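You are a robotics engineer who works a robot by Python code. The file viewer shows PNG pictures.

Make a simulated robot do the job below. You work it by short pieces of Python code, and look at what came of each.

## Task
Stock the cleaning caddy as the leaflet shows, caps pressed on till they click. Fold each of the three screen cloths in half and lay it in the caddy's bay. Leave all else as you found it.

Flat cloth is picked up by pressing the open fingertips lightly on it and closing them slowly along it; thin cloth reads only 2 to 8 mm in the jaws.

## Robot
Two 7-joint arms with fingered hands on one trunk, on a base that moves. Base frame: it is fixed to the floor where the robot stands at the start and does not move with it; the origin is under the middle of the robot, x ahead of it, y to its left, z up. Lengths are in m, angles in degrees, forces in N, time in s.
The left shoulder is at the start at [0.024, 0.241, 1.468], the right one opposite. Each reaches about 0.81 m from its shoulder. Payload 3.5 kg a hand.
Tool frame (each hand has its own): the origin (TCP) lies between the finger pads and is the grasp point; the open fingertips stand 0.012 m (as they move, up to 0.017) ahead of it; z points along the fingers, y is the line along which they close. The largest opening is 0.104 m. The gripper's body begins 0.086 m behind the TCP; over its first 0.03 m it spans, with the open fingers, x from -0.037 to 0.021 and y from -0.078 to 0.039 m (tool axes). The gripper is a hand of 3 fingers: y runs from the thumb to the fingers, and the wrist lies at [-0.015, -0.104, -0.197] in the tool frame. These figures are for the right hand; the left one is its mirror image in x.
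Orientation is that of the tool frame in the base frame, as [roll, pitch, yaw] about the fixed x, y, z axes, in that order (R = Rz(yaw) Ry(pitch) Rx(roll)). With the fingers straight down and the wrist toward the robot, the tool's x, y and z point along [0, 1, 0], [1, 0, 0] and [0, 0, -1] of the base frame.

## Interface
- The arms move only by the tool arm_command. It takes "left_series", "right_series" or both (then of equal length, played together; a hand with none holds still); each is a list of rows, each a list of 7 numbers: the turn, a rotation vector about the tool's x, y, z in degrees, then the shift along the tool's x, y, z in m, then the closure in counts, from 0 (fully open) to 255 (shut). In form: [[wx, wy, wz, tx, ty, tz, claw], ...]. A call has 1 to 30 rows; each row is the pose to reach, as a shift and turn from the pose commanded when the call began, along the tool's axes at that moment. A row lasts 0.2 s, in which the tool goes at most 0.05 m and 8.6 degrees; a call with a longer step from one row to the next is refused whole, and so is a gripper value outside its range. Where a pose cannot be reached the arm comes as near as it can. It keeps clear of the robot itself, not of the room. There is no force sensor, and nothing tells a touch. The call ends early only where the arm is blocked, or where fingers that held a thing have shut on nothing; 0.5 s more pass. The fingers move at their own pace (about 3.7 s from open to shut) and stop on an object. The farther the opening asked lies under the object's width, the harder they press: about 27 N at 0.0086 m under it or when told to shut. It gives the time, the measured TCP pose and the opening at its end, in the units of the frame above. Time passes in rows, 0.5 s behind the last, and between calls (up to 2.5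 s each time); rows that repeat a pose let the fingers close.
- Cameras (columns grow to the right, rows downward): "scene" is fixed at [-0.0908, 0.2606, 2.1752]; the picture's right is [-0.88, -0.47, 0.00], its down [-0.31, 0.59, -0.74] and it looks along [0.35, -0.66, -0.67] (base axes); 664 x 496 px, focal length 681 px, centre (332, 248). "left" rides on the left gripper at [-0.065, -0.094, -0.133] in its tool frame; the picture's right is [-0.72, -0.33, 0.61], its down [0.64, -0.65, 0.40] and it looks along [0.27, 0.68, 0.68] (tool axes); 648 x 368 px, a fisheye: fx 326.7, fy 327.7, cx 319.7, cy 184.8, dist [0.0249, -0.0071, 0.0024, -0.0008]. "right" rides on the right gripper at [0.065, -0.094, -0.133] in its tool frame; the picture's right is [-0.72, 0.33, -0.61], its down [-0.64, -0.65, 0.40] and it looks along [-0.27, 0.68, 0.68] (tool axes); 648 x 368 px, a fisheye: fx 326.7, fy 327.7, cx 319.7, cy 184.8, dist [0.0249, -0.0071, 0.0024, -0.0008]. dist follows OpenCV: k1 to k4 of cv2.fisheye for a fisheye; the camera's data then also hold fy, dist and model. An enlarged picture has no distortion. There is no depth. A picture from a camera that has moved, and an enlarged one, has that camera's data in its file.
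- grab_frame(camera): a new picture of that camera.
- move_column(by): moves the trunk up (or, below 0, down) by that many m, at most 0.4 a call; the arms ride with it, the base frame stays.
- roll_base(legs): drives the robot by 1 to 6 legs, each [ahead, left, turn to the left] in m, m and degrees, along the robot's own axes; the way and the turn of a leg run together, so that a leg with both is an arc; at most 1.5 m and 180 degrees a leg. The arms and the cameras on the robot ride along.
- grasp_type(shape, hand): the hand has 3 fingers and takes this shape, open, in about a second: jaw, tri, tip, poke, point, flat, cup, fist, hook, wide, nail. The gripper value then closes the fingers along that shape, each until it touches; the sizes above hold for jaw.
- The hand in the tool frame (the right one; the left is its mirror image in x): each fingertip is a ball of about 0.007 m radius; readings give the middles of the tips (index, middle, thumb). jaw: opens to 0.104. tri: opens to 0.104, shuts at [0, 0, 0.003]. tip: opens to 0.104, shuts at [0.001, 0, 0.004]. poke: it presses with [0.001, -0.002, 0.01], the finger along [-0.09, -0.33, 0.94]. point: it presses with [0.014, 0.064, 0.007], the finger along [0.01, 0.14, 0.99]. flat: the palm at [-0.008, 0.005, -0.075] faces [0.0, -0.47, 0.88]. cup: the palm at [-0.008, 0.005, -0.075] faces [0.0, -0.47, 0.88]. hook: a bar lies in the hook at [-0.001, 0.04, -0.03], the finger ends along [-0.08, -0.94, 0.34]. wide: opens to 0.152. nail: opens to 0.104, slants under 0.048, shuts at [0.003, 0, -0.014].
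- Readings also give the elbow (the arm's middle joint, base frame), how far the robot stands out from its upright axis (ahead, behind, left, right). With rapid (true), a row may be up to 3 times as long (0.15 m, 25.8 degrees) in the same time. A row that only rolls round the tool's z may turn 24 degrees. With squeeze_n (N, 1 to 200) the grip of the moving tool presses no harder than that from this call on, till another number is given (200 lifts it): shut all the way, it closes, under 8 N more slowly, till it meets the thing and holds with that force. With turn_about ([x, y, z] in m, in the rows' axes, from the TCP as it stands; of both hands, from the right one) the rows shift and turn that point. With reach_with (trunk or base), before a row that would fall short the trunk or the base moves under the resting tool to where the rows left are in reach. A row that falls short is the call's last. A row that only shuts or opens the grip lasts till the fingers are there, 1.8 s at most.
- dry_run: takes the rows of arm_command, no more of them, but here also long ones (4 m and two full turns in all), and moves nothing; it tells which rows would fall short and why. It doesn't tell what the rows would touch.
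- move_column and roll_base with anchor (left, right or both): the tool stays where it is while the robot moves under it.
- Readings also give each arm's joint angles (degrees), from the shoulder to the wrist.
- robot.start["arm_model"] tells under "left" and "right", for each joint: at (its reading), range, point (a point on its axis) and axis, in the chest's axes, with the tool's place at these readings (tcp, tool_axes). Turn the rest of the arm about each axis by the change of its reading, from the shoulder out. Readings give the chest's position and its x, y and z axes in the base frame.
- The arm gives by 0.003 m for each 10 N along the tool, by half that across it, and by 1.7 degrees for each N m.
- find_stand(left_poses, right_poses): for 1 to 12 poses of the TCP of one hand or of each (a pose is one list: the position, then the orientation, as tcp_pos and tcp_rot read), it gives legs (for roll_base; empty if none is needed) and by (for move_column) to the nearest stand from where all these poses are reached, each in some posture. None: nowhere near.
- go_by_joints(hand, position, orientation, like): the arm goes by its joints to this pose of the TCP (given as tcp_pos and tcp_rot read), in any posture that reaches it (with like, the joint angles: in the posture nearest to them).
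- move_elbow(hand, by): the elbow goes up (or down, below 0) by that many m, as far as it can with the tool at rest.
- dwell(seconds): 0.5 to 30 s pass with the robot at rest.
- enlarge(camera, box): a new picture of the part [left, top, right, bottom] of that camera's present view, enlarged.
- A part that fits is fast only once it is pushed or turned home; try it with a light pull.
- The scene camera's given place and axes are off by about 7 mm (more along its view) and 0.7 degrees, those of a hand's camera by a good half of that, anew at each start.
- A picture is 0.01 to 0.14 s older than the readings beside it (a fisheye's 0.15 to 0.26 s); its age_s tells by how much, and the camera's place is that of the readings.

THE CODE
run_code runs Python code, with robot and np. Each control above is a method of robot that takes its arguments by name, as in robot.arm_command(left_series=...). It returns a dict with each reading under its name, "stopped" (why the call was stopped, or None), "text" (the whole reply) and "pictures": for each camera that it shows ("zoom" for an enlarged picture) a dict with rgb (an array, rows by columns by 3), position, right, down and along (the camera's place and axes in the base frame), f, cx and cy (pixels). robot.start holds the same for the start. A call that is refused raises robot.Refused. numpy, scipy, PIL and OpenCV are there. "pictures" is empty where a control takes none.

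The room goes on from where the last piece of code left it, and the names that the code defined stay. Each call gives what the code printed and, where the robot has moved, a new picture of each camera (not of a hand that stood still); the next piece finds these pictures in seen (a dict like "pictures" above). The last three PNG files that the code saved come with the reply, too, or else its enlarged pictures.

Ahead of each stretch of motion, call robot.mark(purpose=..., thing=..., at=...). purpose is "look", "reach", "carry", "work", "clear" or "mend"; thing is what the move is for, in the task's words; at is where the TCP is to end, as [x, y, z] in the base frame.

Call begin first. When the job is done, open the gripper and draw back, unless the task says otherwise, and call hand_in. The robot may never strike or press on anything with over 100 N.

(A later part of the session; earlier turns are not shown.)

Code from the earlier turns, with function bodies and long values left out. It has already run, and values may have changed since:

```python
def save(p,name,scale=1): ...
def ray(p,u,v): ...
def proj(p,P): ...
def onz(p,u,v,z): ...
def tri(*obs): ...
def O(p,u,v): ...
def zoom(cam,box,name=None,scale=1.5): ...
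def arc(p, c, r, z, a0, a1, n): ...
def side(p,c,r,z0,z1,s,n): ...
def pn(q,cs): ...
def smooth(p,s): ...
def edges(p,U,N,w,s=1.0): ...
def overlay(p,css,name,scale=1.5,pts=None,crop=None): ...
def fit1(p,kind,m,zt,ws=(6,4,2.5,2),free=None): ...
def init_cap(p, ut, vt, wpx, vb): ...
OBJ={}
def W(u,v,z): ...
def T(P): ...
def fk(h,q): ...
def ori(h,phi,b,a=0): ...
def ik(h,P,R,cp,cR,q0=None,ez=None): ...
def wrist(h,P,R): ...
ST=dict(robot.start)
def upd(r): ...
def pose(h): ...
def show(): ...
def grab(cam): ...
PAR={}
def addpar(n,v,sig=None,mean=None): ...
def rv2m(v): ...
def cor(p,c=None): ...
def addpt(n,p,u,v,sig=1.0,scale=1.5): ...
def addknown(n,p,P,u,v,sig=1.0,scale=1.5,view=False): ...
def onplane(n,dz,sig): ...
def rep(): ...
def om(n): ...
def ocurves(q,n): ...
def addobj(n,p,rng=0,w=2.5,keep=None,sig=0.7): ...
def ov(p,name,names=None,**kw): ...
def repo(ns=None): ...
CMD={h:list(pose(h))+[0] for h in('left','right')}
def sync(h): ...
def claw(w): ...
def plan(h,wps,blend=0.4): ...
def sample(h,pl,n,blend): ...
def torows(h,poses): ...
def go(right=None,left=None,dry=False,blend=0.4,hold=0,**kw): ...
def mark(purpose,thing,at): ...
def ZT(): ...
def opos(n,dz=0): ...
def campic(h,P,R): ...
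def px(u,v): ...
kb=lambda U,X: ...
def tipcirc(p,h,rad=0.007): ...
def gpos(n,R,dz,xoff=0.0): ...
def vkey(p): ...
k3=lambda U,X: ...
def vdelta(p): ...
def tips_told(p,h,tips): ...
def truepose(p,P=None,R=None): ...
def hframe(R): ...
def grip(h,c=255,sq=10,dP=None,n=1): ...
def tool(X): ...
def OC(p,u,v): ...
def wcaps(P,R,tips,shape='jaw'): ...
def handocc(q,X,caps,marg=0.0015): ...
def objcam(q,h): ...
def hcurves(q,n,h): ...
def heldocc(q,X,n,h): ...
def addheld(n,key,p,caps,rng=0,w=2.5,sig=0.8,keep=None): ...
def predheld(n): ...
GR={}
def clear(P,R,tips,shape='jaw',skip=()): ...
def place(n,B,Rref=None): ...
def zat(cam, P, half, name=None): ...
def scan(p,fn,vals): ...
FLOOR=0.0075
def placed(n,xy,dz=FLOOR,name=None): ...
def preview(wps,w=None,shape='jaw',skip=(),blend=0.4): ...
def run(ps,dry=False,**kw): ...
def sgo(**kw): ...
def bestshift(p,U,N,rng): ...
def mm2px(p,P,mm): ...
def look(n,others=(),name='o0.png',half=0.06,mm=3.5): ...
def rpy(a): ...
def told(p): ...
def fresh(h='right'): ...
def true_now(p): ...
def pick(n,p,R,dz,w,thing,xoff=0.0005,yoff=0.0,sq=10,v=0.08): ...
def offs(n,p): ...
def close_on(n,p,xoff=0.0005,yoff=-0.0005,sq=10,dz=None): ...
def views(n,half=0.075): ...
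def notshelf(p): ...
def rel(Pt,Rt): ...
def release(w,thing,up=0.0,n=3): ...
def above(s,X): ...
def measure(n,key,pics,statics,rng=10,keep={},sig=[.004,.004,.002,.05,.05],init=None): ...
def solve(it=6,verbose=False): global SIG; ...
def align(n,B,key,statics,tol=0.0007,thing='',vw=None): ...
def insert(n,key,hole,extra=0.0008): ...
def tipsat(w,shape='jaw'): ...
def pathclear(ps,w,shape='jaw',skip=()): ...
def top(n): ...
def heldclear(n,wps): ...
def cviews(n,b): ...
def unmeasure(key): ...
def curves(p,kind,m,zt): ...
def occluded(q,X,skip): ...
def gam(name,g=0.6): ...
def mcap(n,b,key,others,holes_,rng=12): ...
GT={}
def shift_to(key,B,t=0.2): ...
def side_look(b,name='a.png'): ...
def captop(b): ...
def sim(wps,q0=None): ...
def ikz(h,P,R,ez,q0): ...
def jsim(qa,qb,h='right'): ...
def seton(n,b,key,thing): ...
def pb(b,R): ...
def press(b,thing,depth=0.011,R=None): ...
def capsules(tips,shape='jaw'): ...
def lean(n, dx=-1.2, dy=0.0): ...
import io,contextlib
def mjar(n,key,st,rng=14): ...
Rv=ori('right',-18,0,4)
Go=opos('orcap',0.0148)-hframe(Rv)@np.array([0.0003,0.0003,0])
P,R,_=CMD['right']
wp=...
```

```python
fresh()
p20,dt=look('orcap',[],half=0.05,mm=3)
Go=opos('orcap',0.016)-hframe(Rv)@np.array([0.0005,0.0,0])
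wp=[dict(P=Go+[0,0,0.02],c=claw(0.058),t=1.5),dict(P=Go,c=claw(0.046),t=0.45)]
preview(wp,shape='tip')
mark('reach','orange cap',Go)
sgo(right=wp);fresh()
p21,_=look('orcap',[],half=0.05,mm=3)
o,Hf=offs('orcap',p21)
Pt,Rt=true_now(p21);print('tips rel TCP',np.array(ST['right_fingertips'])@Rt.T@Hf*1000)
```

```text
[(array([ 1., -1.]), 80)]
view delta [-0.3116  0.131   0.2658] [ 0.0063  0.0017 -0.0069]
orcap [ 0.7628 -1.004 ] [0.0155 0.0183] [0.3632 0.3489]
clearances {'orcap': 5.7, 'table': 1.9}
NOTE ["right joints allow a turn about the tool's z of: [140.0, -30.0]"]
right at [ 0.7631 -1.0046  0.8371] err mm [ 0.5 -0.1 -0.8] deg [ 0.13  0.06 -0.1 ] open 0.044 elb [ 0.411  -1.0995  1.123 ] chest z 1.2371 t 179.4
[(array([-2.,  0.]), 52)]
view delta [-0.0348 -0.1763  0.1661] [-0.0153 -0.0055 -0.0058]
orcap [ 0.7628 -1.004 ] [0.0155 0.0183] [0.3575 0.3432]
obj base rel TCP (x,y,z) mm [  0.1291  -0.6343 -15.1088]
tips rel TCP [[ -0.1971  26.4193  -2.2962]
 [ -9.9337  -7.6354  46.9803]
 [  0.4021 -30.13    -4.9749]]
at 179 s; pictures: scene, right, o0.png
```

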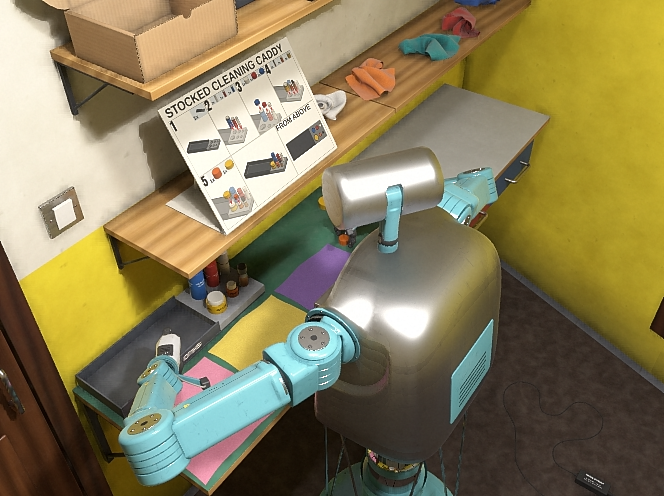

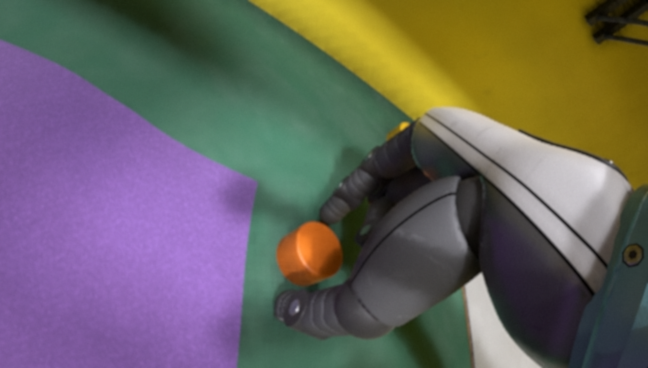

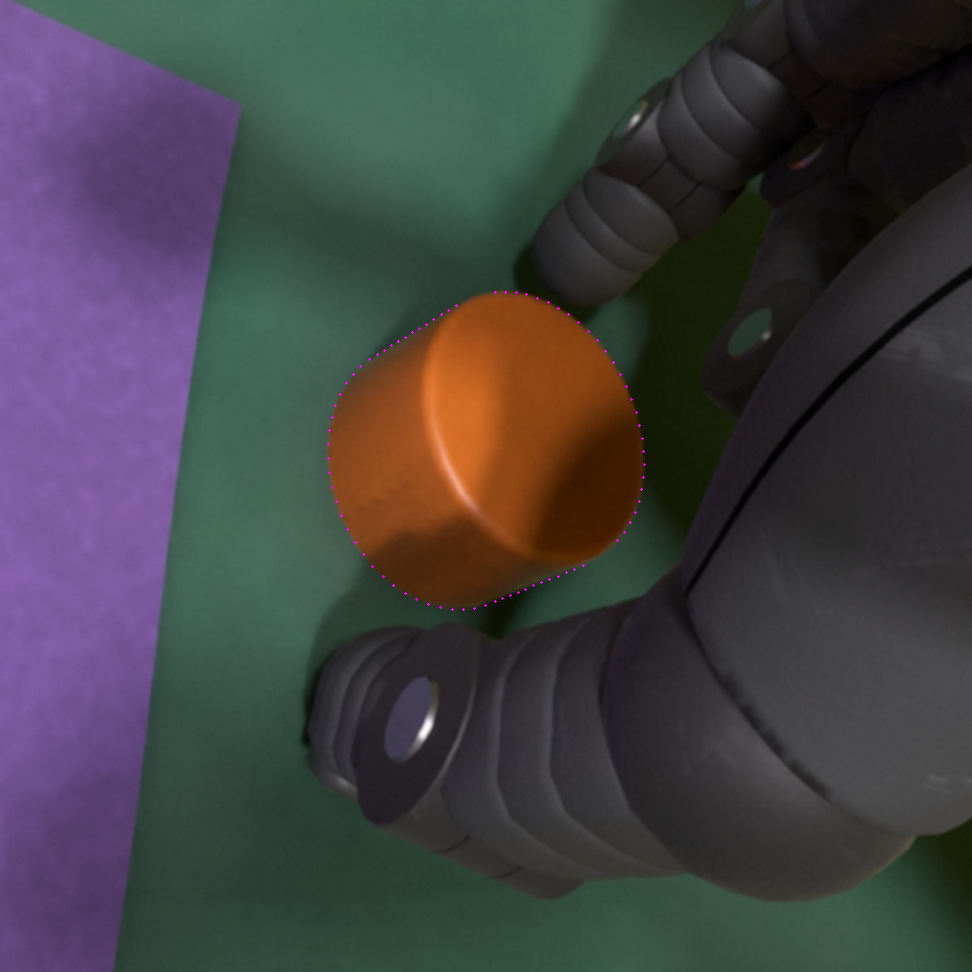

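```python
mark('reach','orange cap',Go)
close_on('orcap',p21,xoff=0.0003,yoff=-0.0008,sq=8)
fresh();GT.pop('orcap',None)
g0,g1=GR['orcap'];GR['orcap']=(g0+np.array([0,0,-0.001]),g1)
P0=CMD['right'][0].copy()
Pt,Rt=place('orcap',top('orangeC')+[0,0,0.004]);Pc,Rc=rel(Pt,Rt)
wp=[dict(P=P0+W(0,0.004,0.03),v=0.12),dict(P=W(0.775,-0.76,Pc[2]+0.003),v=0.22),dict(P=W(0.795,-0.64,Pc[2]+0.003),R=Rc,v=0.2),dict(P=Pc+W(-0.015,0,0.003),v=0.13),dict(P=Pc,v=0.06)]
preview(wp,0.03,'tip');heldclear('orcap',wp);sim(wp)
```

```text
obj base rel TCP (x,y,z) mm [  0.1291  -0.6343 -15.1088]
NOTE ["right joints allow a turn about the tool's z of: [140.0, -30.0]"]
right at [ 0.7631 -1.0044  0.8372] err mm [ 0.5  0.1 -0.7] deg [ 0.13  0.06 -0.1 ] open 0.0273 elb [ 0.411  -1.0995  1.123 ] chest z 1.2371 t 181.2
[[0.0001, 0.0188, 0.004], [-0.0092, -0.0044, -0.0519], [-0.0005, -0.0219, 0.0033]]
clearances {'table': 5.6, 'shelf': 23.1, 'brushC': 14.6, 'orangeC': 8.5, 'redcapC': 18.3, 'redC': 24.5, 'yellowC': 29.9, 'whitecapC': 35.9}
held clearances {'orangeC': 5.0, 'brushC': 15.9, 'yellowC': 20.9}
[ 0.7626 -1.0036  0.8442] [ 15.  71. -36. 110.  22. -52.  70.] 0.0 [ 0.4106 -1.101   1.1271]
[ 0.7642 -0.9706  0.8725] [ 18.  70. -36. 117.  23. -61.  70.] 0.0 [ 0.4185 -1.0978  1.1227]
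[ 0.7683 -0.8896  0.8885] [ 26.  57. -40. 123.  18. -78.  70.] 0.0 [ 0.452  -1.0638  1.0751]
[ 0.7726 -0.8069  0.9039] [ 34.  43. -47. 124.  12. -94.  70.] 0.0 [ 0.4974 -1.0084  1.0365]
[ 0.7805 -0.7274  0.9125] [  41.   28.  -53.  118.    6. -103.   72.] 0.0 [ 0.5387 -0.9408  1.017 ]
[ 0.7957 -0.6565  0.9126] [  45.   16.  -58.  108.    2. -105.   73.] 0.0 [ 0.5666 -0.8755  1.0151]
[ 0.8354 -0.6313  0.9125] [  50.   10.  -58.   95.    2. -100.   72.] 0.0 [ 0.586  -0.8444  1.0287]
[ 0.8641 -0.6275  0.9103] [ 53.   7. -57.  87.   3. -95.  70.] 0.0 [ 0.5961 -0.8329  1.0389]
[ 0.8672 -0.6275  0.9096] [ 53.   7. -57.  87.   3. -95.  70.] 0.0 [ 0.597  -0.8318  1.04  ]
at 181 s; pictures: scene, right
```

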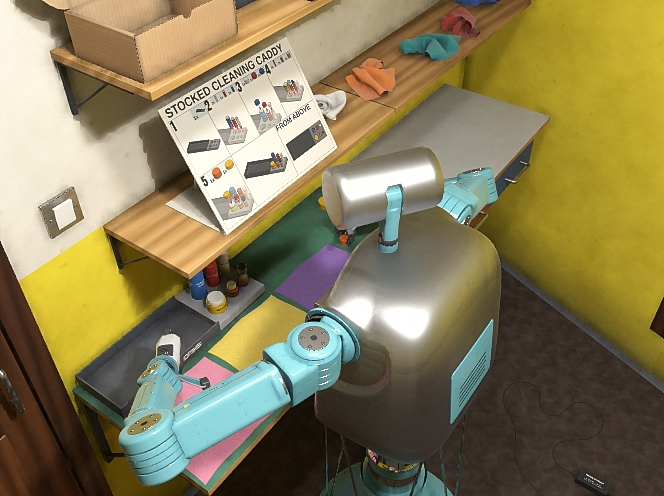

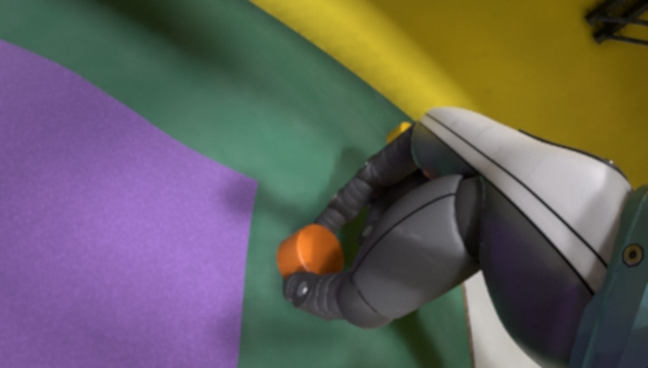

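```python
def mcap(n,b,key,others,holes_,rng=12,scene=True):
    fresh();h=predheld(n);c=h[:3]+[0,0,-0.003]
    vs=[zoom('right',[225,175,395,350]),zat('left',c,0.055)]+([zat('scene',c,0.04)] if scene else [])
    rx=zoom('right',[100,150,400,368]);caps=wcaps(*pose('right'),ST['right_fingertips'],ST['right_shape'])
    if key not in PAR: addpar(key,h,[.003,.003,.003,.1,.1])
    for rg in(8,0):
        for s in holes_: addobj(s,rx,rng=rg,keep=lambda U,X,s=s:~handocc(cor(rx),X,caps,0.003)&~heldocc(cor(rx),X,n,PAR[key])&above(s,X))
        solve(3)
    Ptr,Rtr=true_now(rx);P,R=pose('right')
    if n in GT:
        ax=Rtr@GT[n][1];PAR[key][:]=np.r_[Ptr+Rtr@GT[n][0],np.cross([0,0,1],ax)[:2]]
    else: PAR[key][:3]+=Ptr-P
    st={'right':['h'+b[:-1],b],'left':[b]+others,'scene':[b]}
    with contextlib.redirect_stdout(io.StringIO()):
        measure(n,key,vs,st,rng=rng);measure(n,key,vs,st,rng=3)
    measure(n,key,vs,st,rng=0)
    Ptr,Rtr=true_now(rx);h=PAR[key];GT[n]=(Rtr.T@(h[:3]-Ptr),Rtr.T@rv2m([h[3],h[4],0])[:,2])
    print('off from neck top mm',T(h[:3]-top(b))*1000,'above shoulder',round((h[2]-ZT()-FLOOR-om(b)[3])*1000,2),'view',vdelta(rx)[0])
    return vs
mark('carry','orange cap',Pt-[0,0,0.015])
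sgo(right=wp)
vs=mcap('orcap','orangeC','h_oc1',['yellowC'],['yellowC','hyellow','hblue'],rng=14,scene=False)
```

```text
NOTE ["right joints allow a turn about the tool's z of: [70.0, -140.0]"]
right at [ 0.8675 -0.6274  0.9097] err mm [0.2 0.2 0.1] deg [ 0.16  0.07 -0.1 ] open 0.0273 elb [ 0.5953 -0.8302  1.039 ] chest z 1.2377 t 184.8
[('right', ([0.0, 0.0], 48)), ('horange', ([0.0, 0.0], 16)), ('orangeC', ([0.0, 0.0], 15)), ('left', ([0.0, 0.0], 47)), ('orangeC', ([0.0, 0.0], 29)), ('yellowC', ([0.0, 0.0], 31))]
base [ 0.8655 -0.6279  0.8945] above table 0.0727 tilt(axis lean u,v deg) [-0.674   1.0467] sig [0.3369 0.3304 0.3607] [0.3205 0.3666]
off from neck top mm [-1.9572 -1.1714  4.0073] above shoulder 15.96 view [-0.3268 -0.6575 -0.3755]
at 185 s; pictures: scene, right, m.png
```

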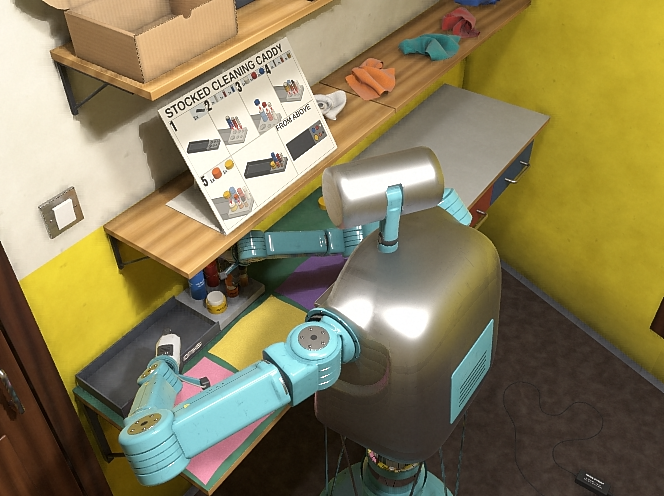

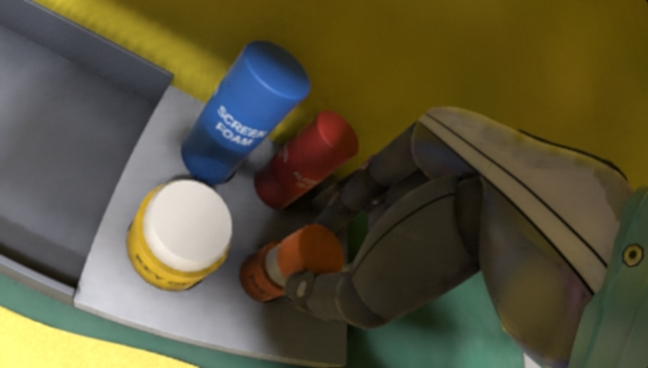

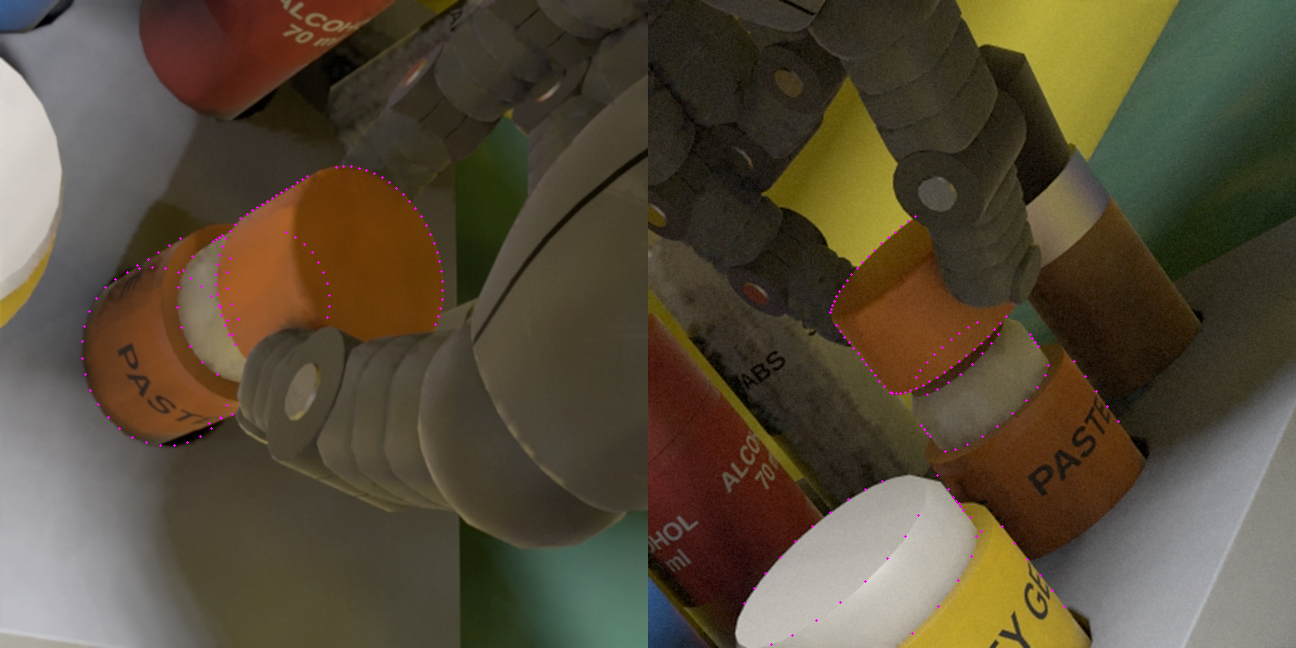

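```python
import inspect
show()
```

```text
left T [ 0.7603 -0.3307  0.9349] rot [158.0, 0.1, 40.0] open 0.1037 q [97.6, 74.5, -124.7, 116.8, 15.1, -3.3, 60.7] elb [ 0.4571 -0.0549  1.222 ]
right T [ 0.8678 -0.6269  0.9096] rot [176.147   -0.0974  63.8416] open 0.0273 q [52.4, 6.9, -56.3, 86.3, 2.8, -94.7, 69.8] elb [ 0.5953 -0.8302  1.039 ]
t 184.8 base [0.2233, -0.6158, -6.9] chest [ 0.3414 -0.5812  1.2377] [0.61, 0.24, 0.6, 0.32]
at 185 s; pictures: none, as the robot has not moved
```

```python
print(om('orangeC'), PAR['h_oc1'])
seton('orcap','orangeC','h_oc1','orange cap')
show()
p=grab('right');save(p,'r.png',1.5)
```

```text
[ 0.7718 -0.7414  0.0156  0.0492  0.0124  0.0103  0.0612] [ 0.7697 -0.7422  0.8945 -0.0197 -0.0091]
NOTE ["right joints allow a turn about the tool's z of: [70.0, -130.0]"]
right at [ 0.8694 -0.6262  0.8948] err mm [0.2 0.2 0.6] deg [ 0.16  0.07 -0.2 ] open 0.0273 elb [ 0.5921 -0.8287  1.035 ] chest z 1.2377 t 186.5
left T [ 0.7603 -0.3307  0.935 ] rot [158.0, 0.1, 40.0] open 0.1037 q [97.6, 74.5, -124.7, 116.7, 15.1, -3.3, 60.7] elb [ 0.4571 -0.0549  1.222 ]
right T [ 0.8694 -0.6262  0.8948] rot [176.1, -0.1, 63.8] open 0.0273 q [51.5, 6.5, -56.8, 84.1, 1.9, -92.3, 70.4] elb [ 0.5921 -0.8287  1.035 ]
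t 186.5 base [0.2233, -0.6158, -6.9] chest [ 0.3412 -0.5813  1.2377] [0.61, 0.24, 0.6, 0.32]
at 187 s; pictures: scene, right, a.png, r.png
```

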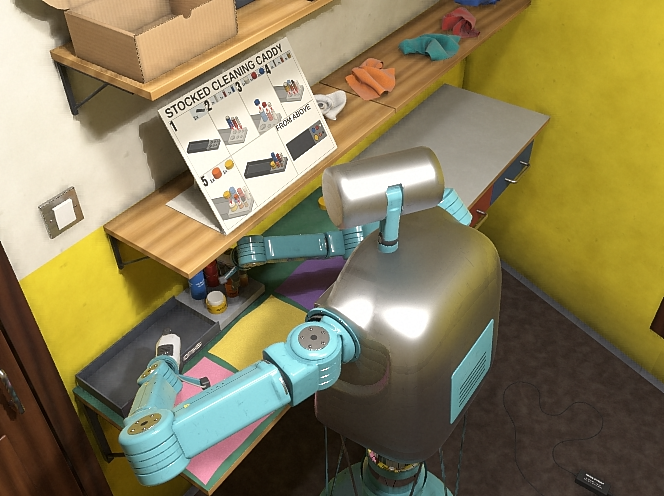

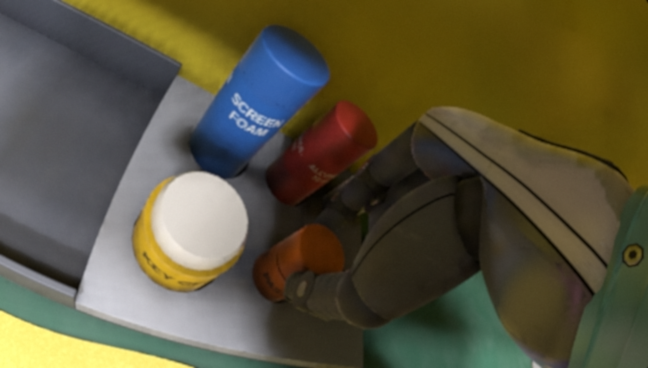

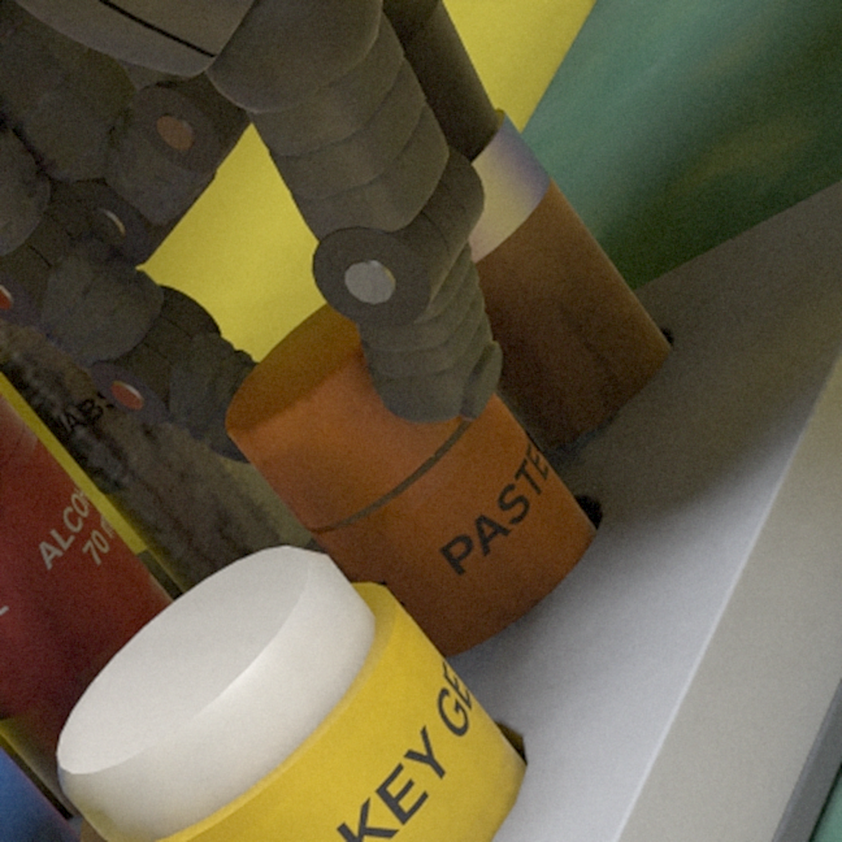

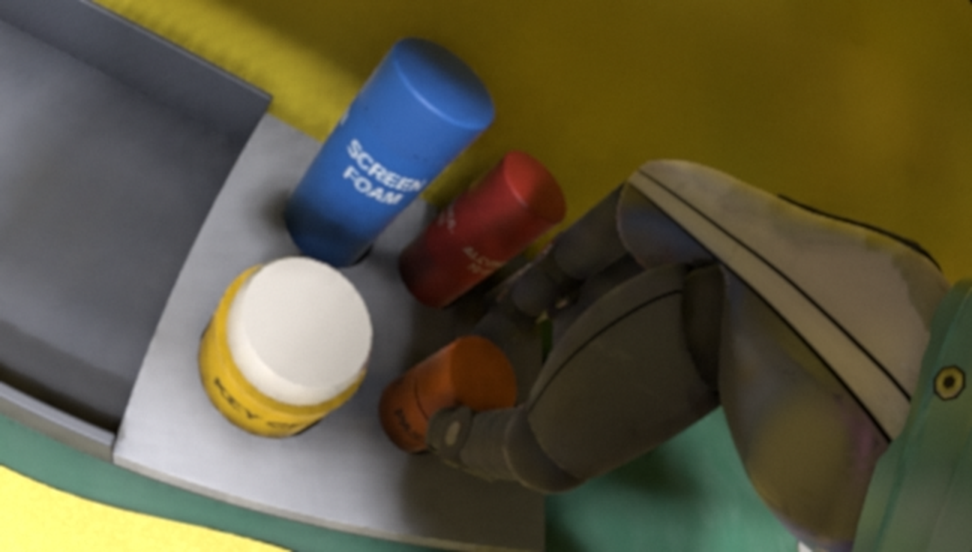

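```python
print(ST['right_fingertips'], ST['right_shape'])
print(T(captop('orangeC')))
```

```text
[[0.0001, 0.0188, 0.004], [-0.0086, -0.0033, -0.0582], [-0.0005, -0.0219, 0.0033]] tip
[ 0.8674 -0.6267  0.8965]
at 187 s; pictures: none, as the robot has not moved
```

```python
P,R,c=CMD['right']
release(0.041,'orange cap',0.0,2)
Pp=captop('orangeC')+np.array([0,0,0.011]);Pp[:2]=P[:2]+R[:2,2]*0.0   # same xy as where the cap was set on (told pose)
print(T(Pp),T(P))
Pa=Pp+[0,0,0.008]
print(clear(Pa,R,tipsat(0.041,'tip'),'tip',skip=('orcapC',)))
mark('reach','orange cap',Pa)
go(right=[dict(P=Pa,v=0.06)],blend=0.2)
grip('right',255,27)
print(ST['right_fingertips'])
l=side_look('orangeC')
```

```text
NOTE ["right joints allow a turn about the tool's z of: [70.0, -130.0]"]
right at [ 0.8695 -0.6265  0.894 ] err mm [ 0.3 -0.1 -0.2] deg [ 0.16  0.07 -0.2 ] open 0.041 elb [ 0.5921 -0.8287  1.035 ] chest z 1.2377 t 187.9
[ 0.8692 -0.6264  0.9075] [ 0.8692 -0.6264  0.8942]
{'redC': 19.5, 'whiteC': 37.3, 'bluecapC': 40.0, 'redcapC': 14.0, 'whitecapC': 34.2, 'yellowC': 30.8, 'orangeC': 15.4, 'brushC': 24.1, 'shelf': np.float64(20.2)}
NOTE ["right joints allow a turn about the tool's z of: [70.0, -130.0]"]
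right at [ 0.8694 -0.6266  0.9152] err mm [ 0.2 -0.2 -0.3] deg [ 0.16  0.07 -0.2 ] open 0.0413 elb [ 0.597 -0.828  1.041] chest z 1.2377 t 188.8
NOTE ["right joints allow a turn about the tool's z of: [70.0, -130.0]"]
right at [ 0.8695 -0.6267  0.9149] err mm [ 0.3 -0.3 -0.6] deg [ 0.16  0.07 -0.2 ] open 0.0 elb [ 0.597 -0.828  1.041] chest z 1.2377 t 191.2
[[0.0026, 0.0027, 0.0044], [-0.009, -0.0028, -0.0497], [0.0003, -0.006, 0.0028]]
at 191 s; pictures: scene, right, a.png
```

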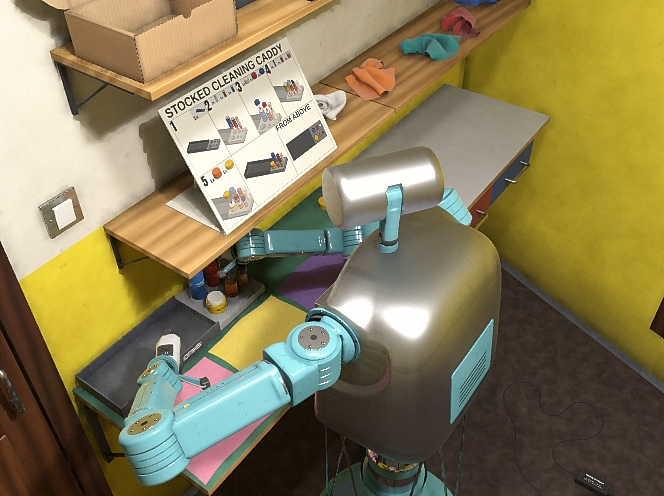

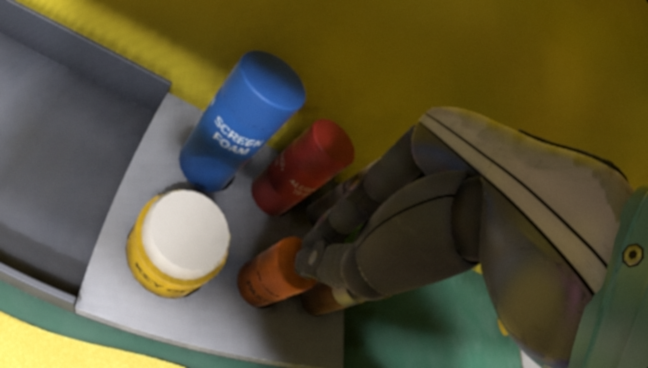

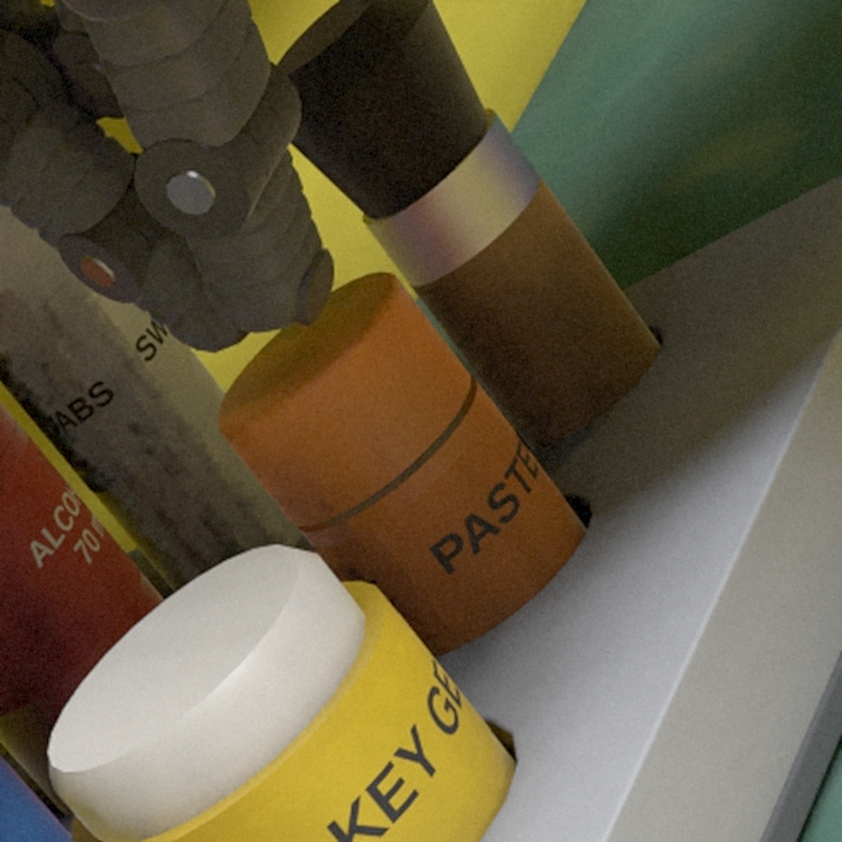

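```python
P,R,c=CMD['right']
Pq=Pp+hframe(R)@np.array([-0.001,0.001,0])
mark('work','orange cap',Pq-[0,0,0.001])
go(right=[dict(P=Pq+[0,0,0.002],v=0.03),dict(P=Pq-[0,0,0.014],v=0.02)],blend=0.2)
print(ST['right_fingertips']);l=side_look('orangeC','b.png')
mark('clear','orange cap',Pq+[0,0,0.008])
go(right=[dict(P=Pq+[0,0,0.008],v=0.06)],blend=0.2)
l=side_look('orangeC','a.png')
```

```text
NOTE ["right joints allow a turn about the tool's z of: [70.0, -130.0]"]
right at [ 0.8719 -0.628   0.9017] err mm [ 2.  -0.3  8.2] deg [ 0.51 -0.46 -0.2 ] open 0.0 elb [ 0.5931 -0.8285  1.036 ] chest z 1.2378 t 193.1
[[0.0053, -0.0153, -0.0039], [-0.0092, -0.0015, -0.0578], [-0.0059, 0.0087, -0.0037]]
NOTE ["right joints allow a turn about the tool's z of: [70.0, -130.0]"]
right at [ 0.87   -0.6278  0.9151] err mm [ 0.2 -0.2 -0.4] deg [ 0.16  0.07 -0.2 ] open 0.0 elb [ 0.5961 -0.8281  1.04  ] chest z 1.2377 t 194.3
at 194 s; pictures: scene, b.png, a.png
```

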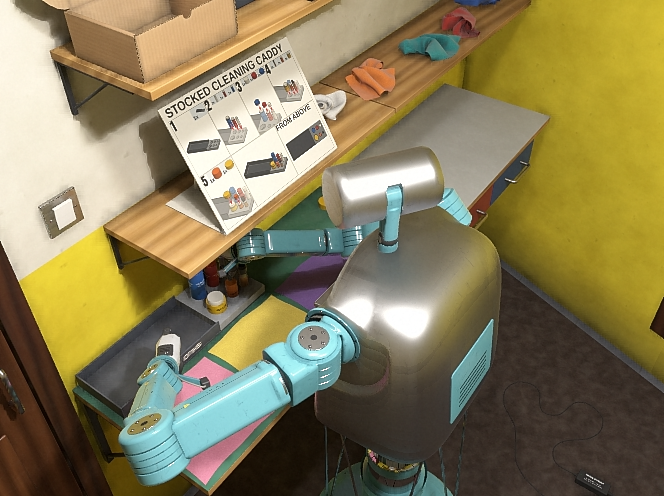

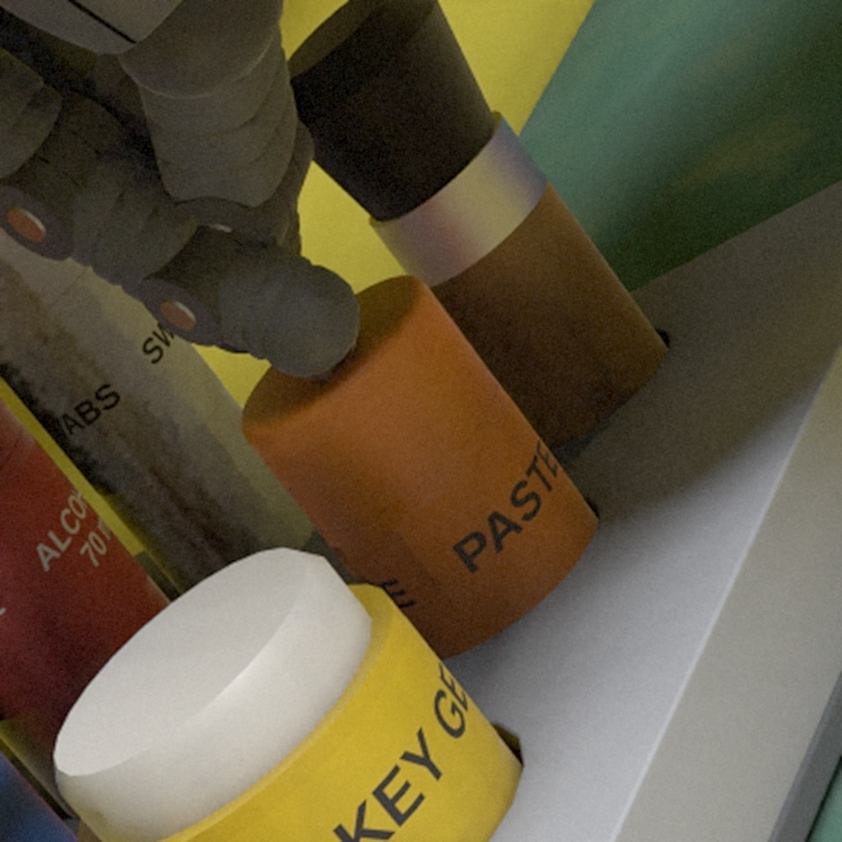

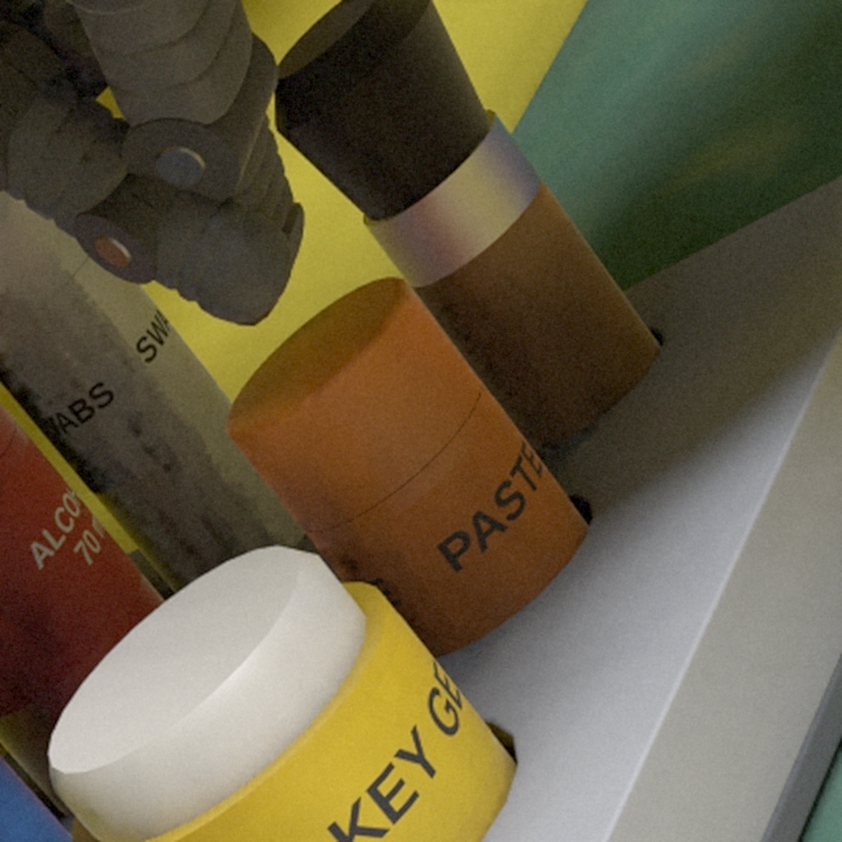

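```python
print(ST['right_fingertips'])
m=PAR['o_orcapC'];OBJ['orcapC']['dz']=FLOOR+om('orangeC')[3]
print(om('yellowC'),om('yelcap'),T(opos('yelcap')),T(opos('yellowC')))
Pc=opos('yellowC',FLOOR+om('yellowC')[3]+0.0155)
for phi in(-10,-20,-30,-40,-50):
    for b in(0,15,30):
        R=ori('right',phi,b,3)
        print(phi,b,clear(Pc,R,tipsat(0.064,'jaw'),'jaw',skip=('yellowC',)))
```

```text
[[0.0034, -0.0123, -0.0021], [-0.0083, -0.0037, -0.0525], [-0.0057, 0.0071, -0.002]]
[ 0.7797 -0.6799  0.026   0.0511  0.0227  0.0207  0.0631] [ 0.7484 -1.2342  0.0259  0.0184] [ 0.9129 -1.118   0.8218] [ 0.8667 -0.5648  0.8218]
-10 0 {'block': 29.0, 'blueC': -3.9, 'redC': 26.1, 'bluecapC': -7.0, 'redcapC': 20.6, 'orangeC': 36.1, 'orcapC': 33.4, 'shelf': np.float64(37.8)}
-10 15 {'block': 29.1, 'blueC': -2.4, 'redC': 18.4, 'bluecapC': -5.6, 'redcapC': 13.3, 'orangeC': 36.5, 'orcapC': 34.0}
-10 30 {'block': 28.3, 'blueC': -0.4, 'redC': 12.1, 'bluecapC': -1.4, 'redcapC': 8.1, 'orangeC': 36.0, 'brushC': 37.4, 'orcapC': 31.2}
-20 0 {'block': 29.0, 'blueC': -3.3, 'redC': 22.5, 'bluecapC': -6.5, 'redcapC': 16.6, 'orangeC': 29.7, 'orcapC': 26.5, 'shelf': np.float64(37.8)}
-20 15 {'block': 29.1, 'blueC': 0.7, 'redC': 17.3, 'bluecapC': -1.0, 'redcapC': 11.8, 'orangeC': 30.0, 'orcapC': 26.5}
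-20 30 {'block': 28.3, 'blueC': 3.7, 'redC': 13.7, 'bluecapC': 3.7, 'redcapC': 9.5, 'orangeC': 28.3, 'brushC': 38.5, 'orcapC': 23.2}
-30 0 {'block': 29.0, 'blueC': 0.8, 'redC': 21.8, 'bluecapC': -2.2, 'redcapC': 15.8, 'orangeC': 22.9, 'orcapC': 19.5, 'shelf': np.float64(37.8)}
-30 15 {'block': 29.1, 'blueC': 5.8, 'redC': 19.8, 'bluecapC': 5.7, 'redcapC': 14.3, 'orangeC': 23.5, 'orcapC': 19.0}
-30 30 {'block': 28.3, 'blueC': 6.1, 'redC': 19.2, 'bluecapC': 6.1, 'redcapC': 14.9, 'orangeC': 20.9, 'brushC': 36.0, 'orcapC': 15.2}
-40 0 {'block': 29.0, 'blueC': 6.8, 'redC': 24.2, 'bluecapC': 4.4, 'redcapC': 18.2, 'orangeC': 16.1, 'orcapC': 12.6, 'shelf': np.float64(37.8)}
-40 15 {'block': 29.1, 'blueC': 10.7, 'redC': 25.3, 'bluecapC': 10.7, 'redcapC': 20.0, 'orangeC': 16.4, 'orcapC': 11.6}
-40 30 {'block': 28.3, 'blueC': 10.4, 'redC': 26.0, 'bluecapC': 10.4, 'redcapC': 21.5, 'orangeC': 14.0, 'brushC': 31.4, 'orcapC': 7.7}
-50 0 {'block': 29.0, 'blueC': 14.1, 'redC': 25.9, 'bluecapC': 12.2, 'redcapC': 20.2, 'orangeC': 9.9, 'orcapC': 6.0, 'shelf': np.float64(37.8)}
-50 15 {'block': 29.1, 'blueC': 16.4, 'redC': 27.6, 'bluecapC': 16.4, 'redcapC': 22.9, 'orangeC': 10.0, 'brushC': 33.8, 'orcapC': 4.8}
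-50 30 {'block': 28.3, 'blueC': 16.0, 'redC': 28.8, 'bluecapC': 16.0, 'redcapC': 26.4, 'orangeC': 8.5, 'brushC': 26.8, 'orcapC': 1.7}
at 194 s; pictures: none, as the robot has not moved
```

```python
Rp=ori('right',-50,15,3)
Pc=opos('yelcap',0.0155)
wp=[dict(P=W(0.815,-0.63,0.917),c=claw(0.02),v=0.15),
    dict(P=W(0.79,-0.72,0.917),R=ori('right',-24,6,3),c=claw(0.04)),
    dict(P=W(0.84,-0.98,0.895),R=ori('right',-44,14,3),c=0),
    dict(P=Pc+W(-0.012,0.012,0.04),R=Rp,c=0,v=0.15)]
preview(wp,None,'tip');sim(wp+[dict(P=Pc)])
print(go(right=wp+[dict(P=Pc)],dry=True)['ok'])
```

```text
clearances {'redC': 39.0, 'redcapC': 32.2, 'yellowC': 34.1, 'orangeC': 12.6, 'brushC': 14.7, 'orcapC': 6.2, 'shelf': 18.9, 'yelcap': 30.6, 'wall': 35.6}
[ 0.8617 -0.628   0.9158] [ 52.   7. -55.  89.   2. -97.  69.] 0.0 [ 0.5934 -0.8309  1.0366]
[ 0.8179 -0.6428  0.9168] [  47.   12.  -56.  102.    1. -103.   71.] 0.0 [ 0.5739 -0.8553  1.0186]
[ 0.7957 -0.7101  0.9165] [  39.   23.  -50.  115.    3. -102.   74.] 0.0 [ 0.5397 -0.9176  1.0074]
[ 0.8027 -0.7862  0.9114] [ 34.  34. -41. 118.   8. -96.  76.] 0.0 [ 0.5086 -0.971   1.0146]
[ 0.8174 -0.8627  0.9049] [ 29.  42. -33. 115.  12. -87.  77.] 0.0 [ 0.4822 -1.0108  1.0301]
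[ 0.8321 -0.9391  0.8985] [ 25.  49. -26. 109.  17. -78.  78.] 0.0 [ 0.4619 -1.0385  1.0476]
[ 0.8518 -1.0042  0.8916] [ 25.  51. -23.  99.  21. -70.  76.] 0.0 [ 0.4592 -1.0492  1.0593]
[ 0.8771 -1.0566  0.8843] [ 30.  51. -22.  85.  24. -63.  70.] 0.0 [ 0.4744 -1.0466  1.0648]
[ 0.9017 -1.1037  0.8659] [ 37.  48. -23.  68.  26. -54.  62.] 0.0 [ 0.4999 -1.0344  1.0674]
[ 0.9129 -1.118   0.8373] [ 41.  44. -25.  56.  26. -47.  58.] 0.0 [ 0.5186 -1.019   1.0646]
[ 0.9129 -1.118   0.8373] [ 41.  44. -25.  56.  26. -47.  58.] 0.0 [ 0.5186 -1.019   1.0646]
True
at 194 s; pictures: scene
```

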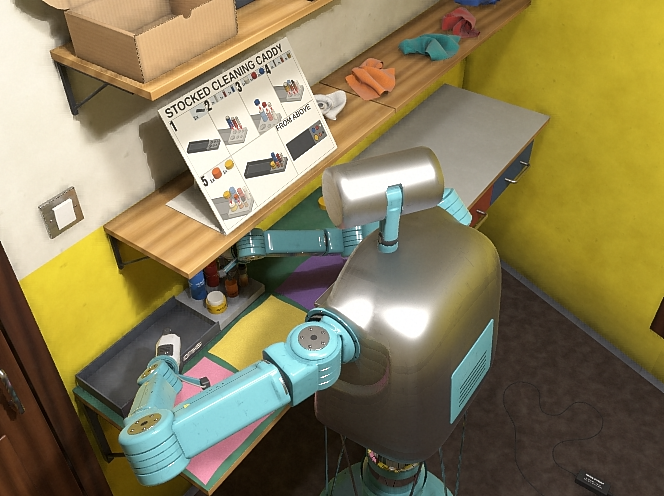

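```python
mark('reach','yellow cap',Pc)
go(right=wp)
r=upd(robot.grasp_type(shape='jaw',hand='right'));CMD['right'][2]=0
print(ST['right_fingertips'],ST['right_shape'])
p,dl=look('yelcap',half=0.07)
print(T(dl)*1000);offs('yelcap',p)
```

```text
NOTE ["right joints allow a turn about the tool's z of: [60.0, -30.0]"]
right at [ 0.9014 -1.1063  0.8771] err mm [ 0.5 -0.3 -0.2] deg [-0.13 -0.14  0.15] open 0.0991 elb [ 0.4987 -1.0407  1.074 ] chest z 1.2375 t 198.4
[[0.0063, 0.0578, 0.003], [-0.0105, 0.055, 0.0047], [-0.0005, -0.0592, 0.0018]] jaw
[(array([-2., -8.]), 80)]
view delta [-1.1038 -0.0179 -0.6323] [ 0.0297  0.0785 -0.043 ]
yelcap [ 0.9131 -1.1181] [0.026  0.0184] [0.3918 0.373 ]
[ 1.3655 -0.0218  0.7409]
obj base rel TCP (x,y,z) mm [  1.8309  17.701  -54.7653]
at 199 s; pictures: scene, right, o0.png
```

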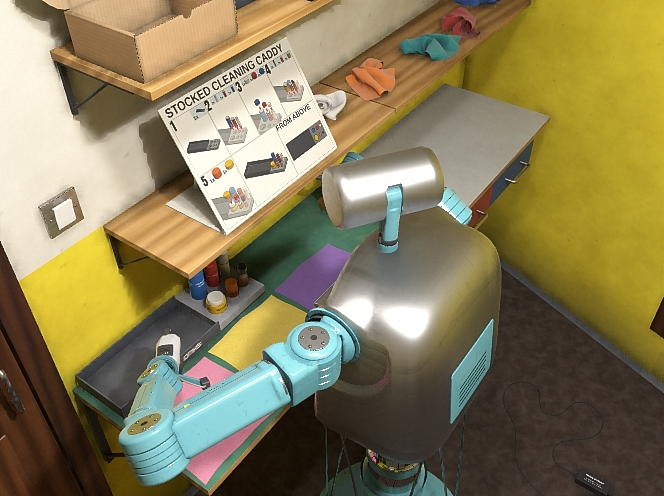

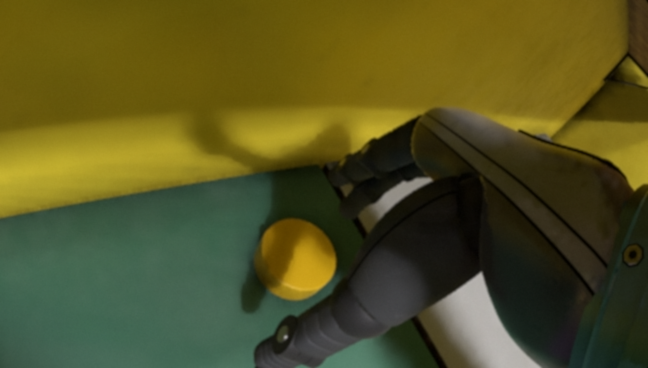

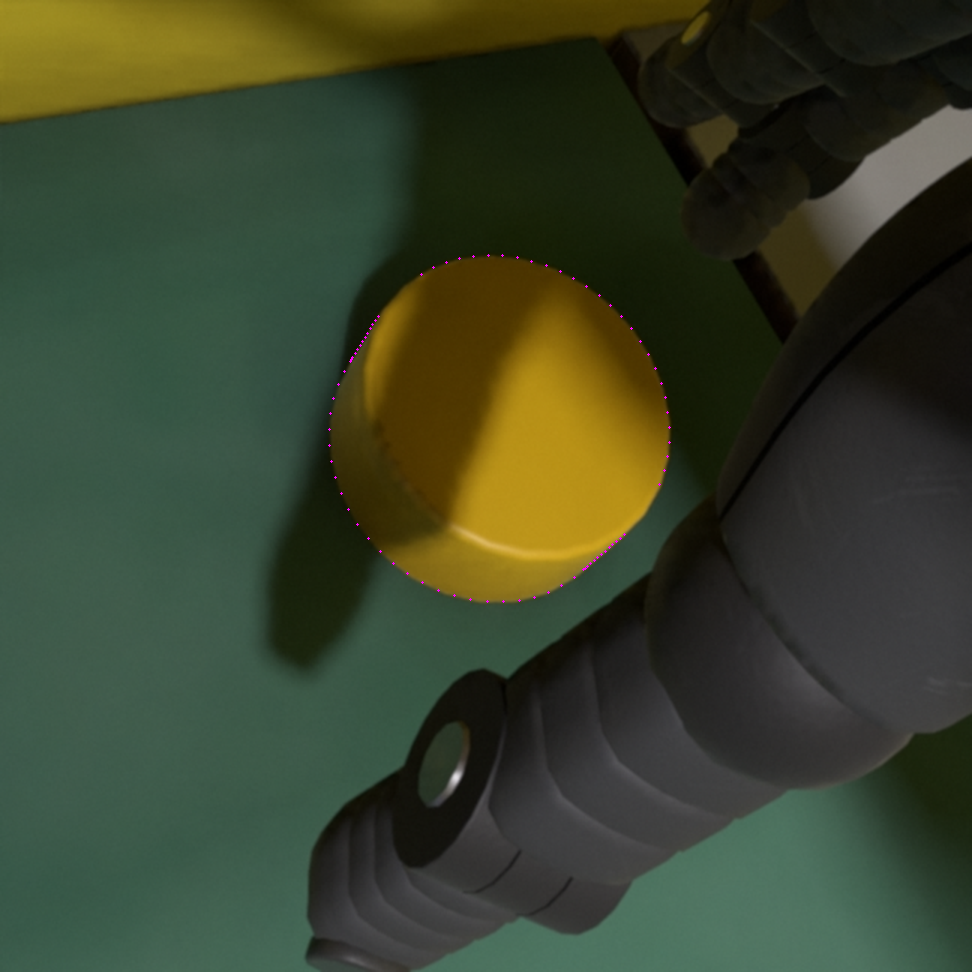

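```python
Rp=ori('right',-50,15,1.5)
Pc=opos('yelcap',0.0155)+dl+hframe(Rp)@np.array([0.0003,0.0005,0])
wp=[dict(P=Pc+[0,0,0.022],R=Rp,c=claw(0.085),t=0.5),dict(P=Pc,c=claw(0.068),t=0.6)]
preview(wp,None,'jaw')
mark('reach','yellow cap',Pc)
go(right=wp,blend=0.2)
print(ST['right_fingertips'])
p,dl=look('yelcap',half=0.06)
print(T(dl)*1000);offs('yelcap',p)
```

```text
clearances {'wall': 26.0, 'table': 2.6, 'yelcap': 5.1}
NOTE ["right joints allow a turn about the tool's z of: [40.0, -20.0]"]
right at [ 0.9152 -1.1182  0.838 ] err mm [ 0.2  0.1 -0. ] deg [-0.1  -0.1   0.06] open 0.0645 elb [ 0.5248 -1.0179  1.069 ] chest z 1.2375 t 201.3
[[0.0056, 0.0398, 0.0042], [-0.011, 0.0397, 0.0044], [0.0007, -0.0381, 0.0025]]
[(array([-2., -8.]), 43)]
view delta [-1.3315  0.3752 -0.3369] [ 0.0297  0.0665 -0.0395]
yelcap [ 0.9134 -1.1181] [0.026  0.0184] [0.3796 0.3685]
[ 1.5592 -0.4206  0.4318]
obj base rel TCP (x,y,z) mm [ -1.474   -0.063  -15.9223]
at 201 s; pictures: scene, right, o0.png
```

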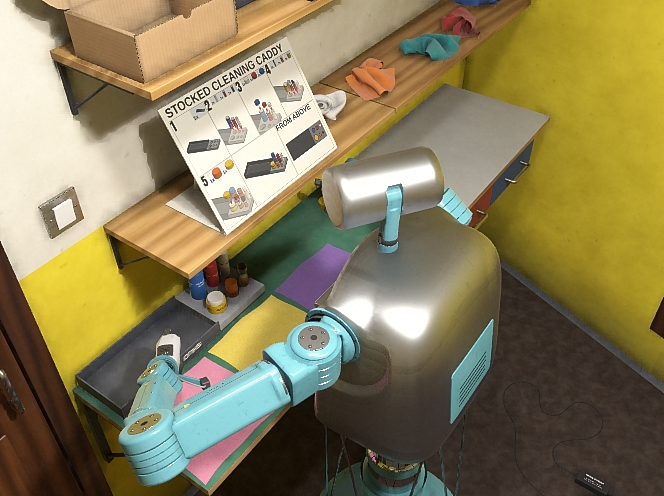

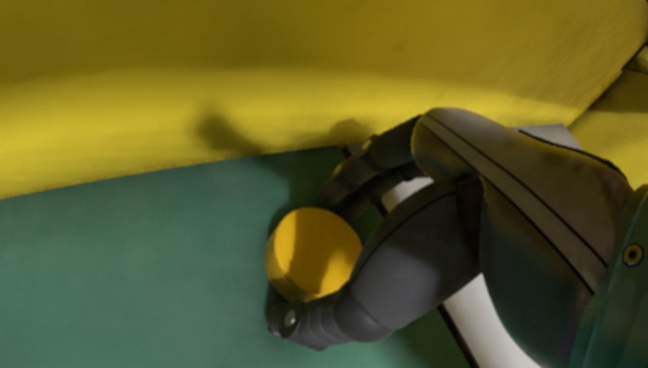

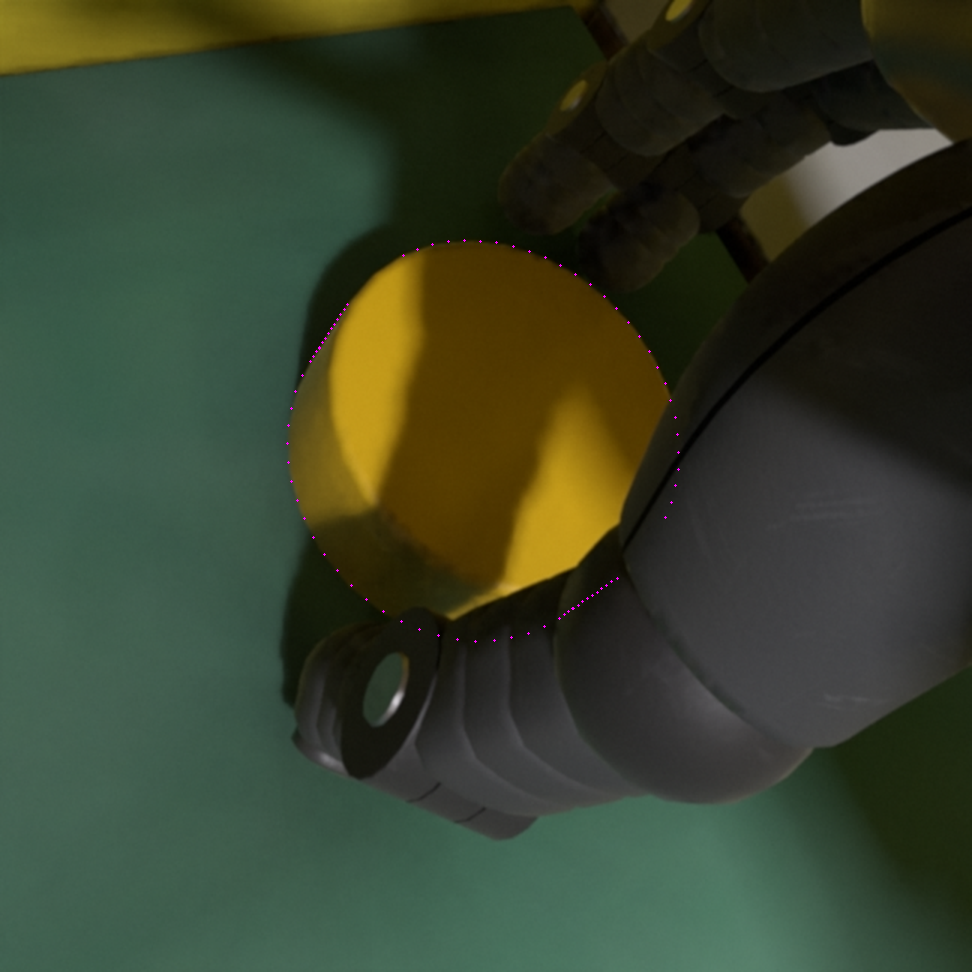

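```python
mark('reach','yellow cap',CMD['right'][0])
close_on('yelcap',p,xoff=-0.0006,yoff=0.0002,sq=8,dz=0.0153)
print(GR['yelcap'])
p=zoom('right',[225,175,395,350]);save(p,'a.png');gam('a.png',0.7)
```

```text
obj base rel TCP (x,y,z) mm [ -1.474   -0.063  -15.9223]
NOTE ["right joints allow a turn about the tool's z of: [40.0, -20.0]"]
right at [ 0.9146 -1.1188  0.837 ] err mm [ 0.4 -0.2 -0.4] deg [-0.1  -0.1   0.06] open 0.0456 elb [ 0.5239 -1.019   1.069 ] chest z 1.2375 t 203.2
[[0.0063, 0.0288, 0.0035], [-0.011, 0.0283, 0.0042], [0.0, -0.0318, 0.004]]
(array([-0.0045, -0.0002,  0.0146]), array([ 0.2582,  0.0261, -0.9657]))
at 203 s; pictures: scene, right, a.png
```

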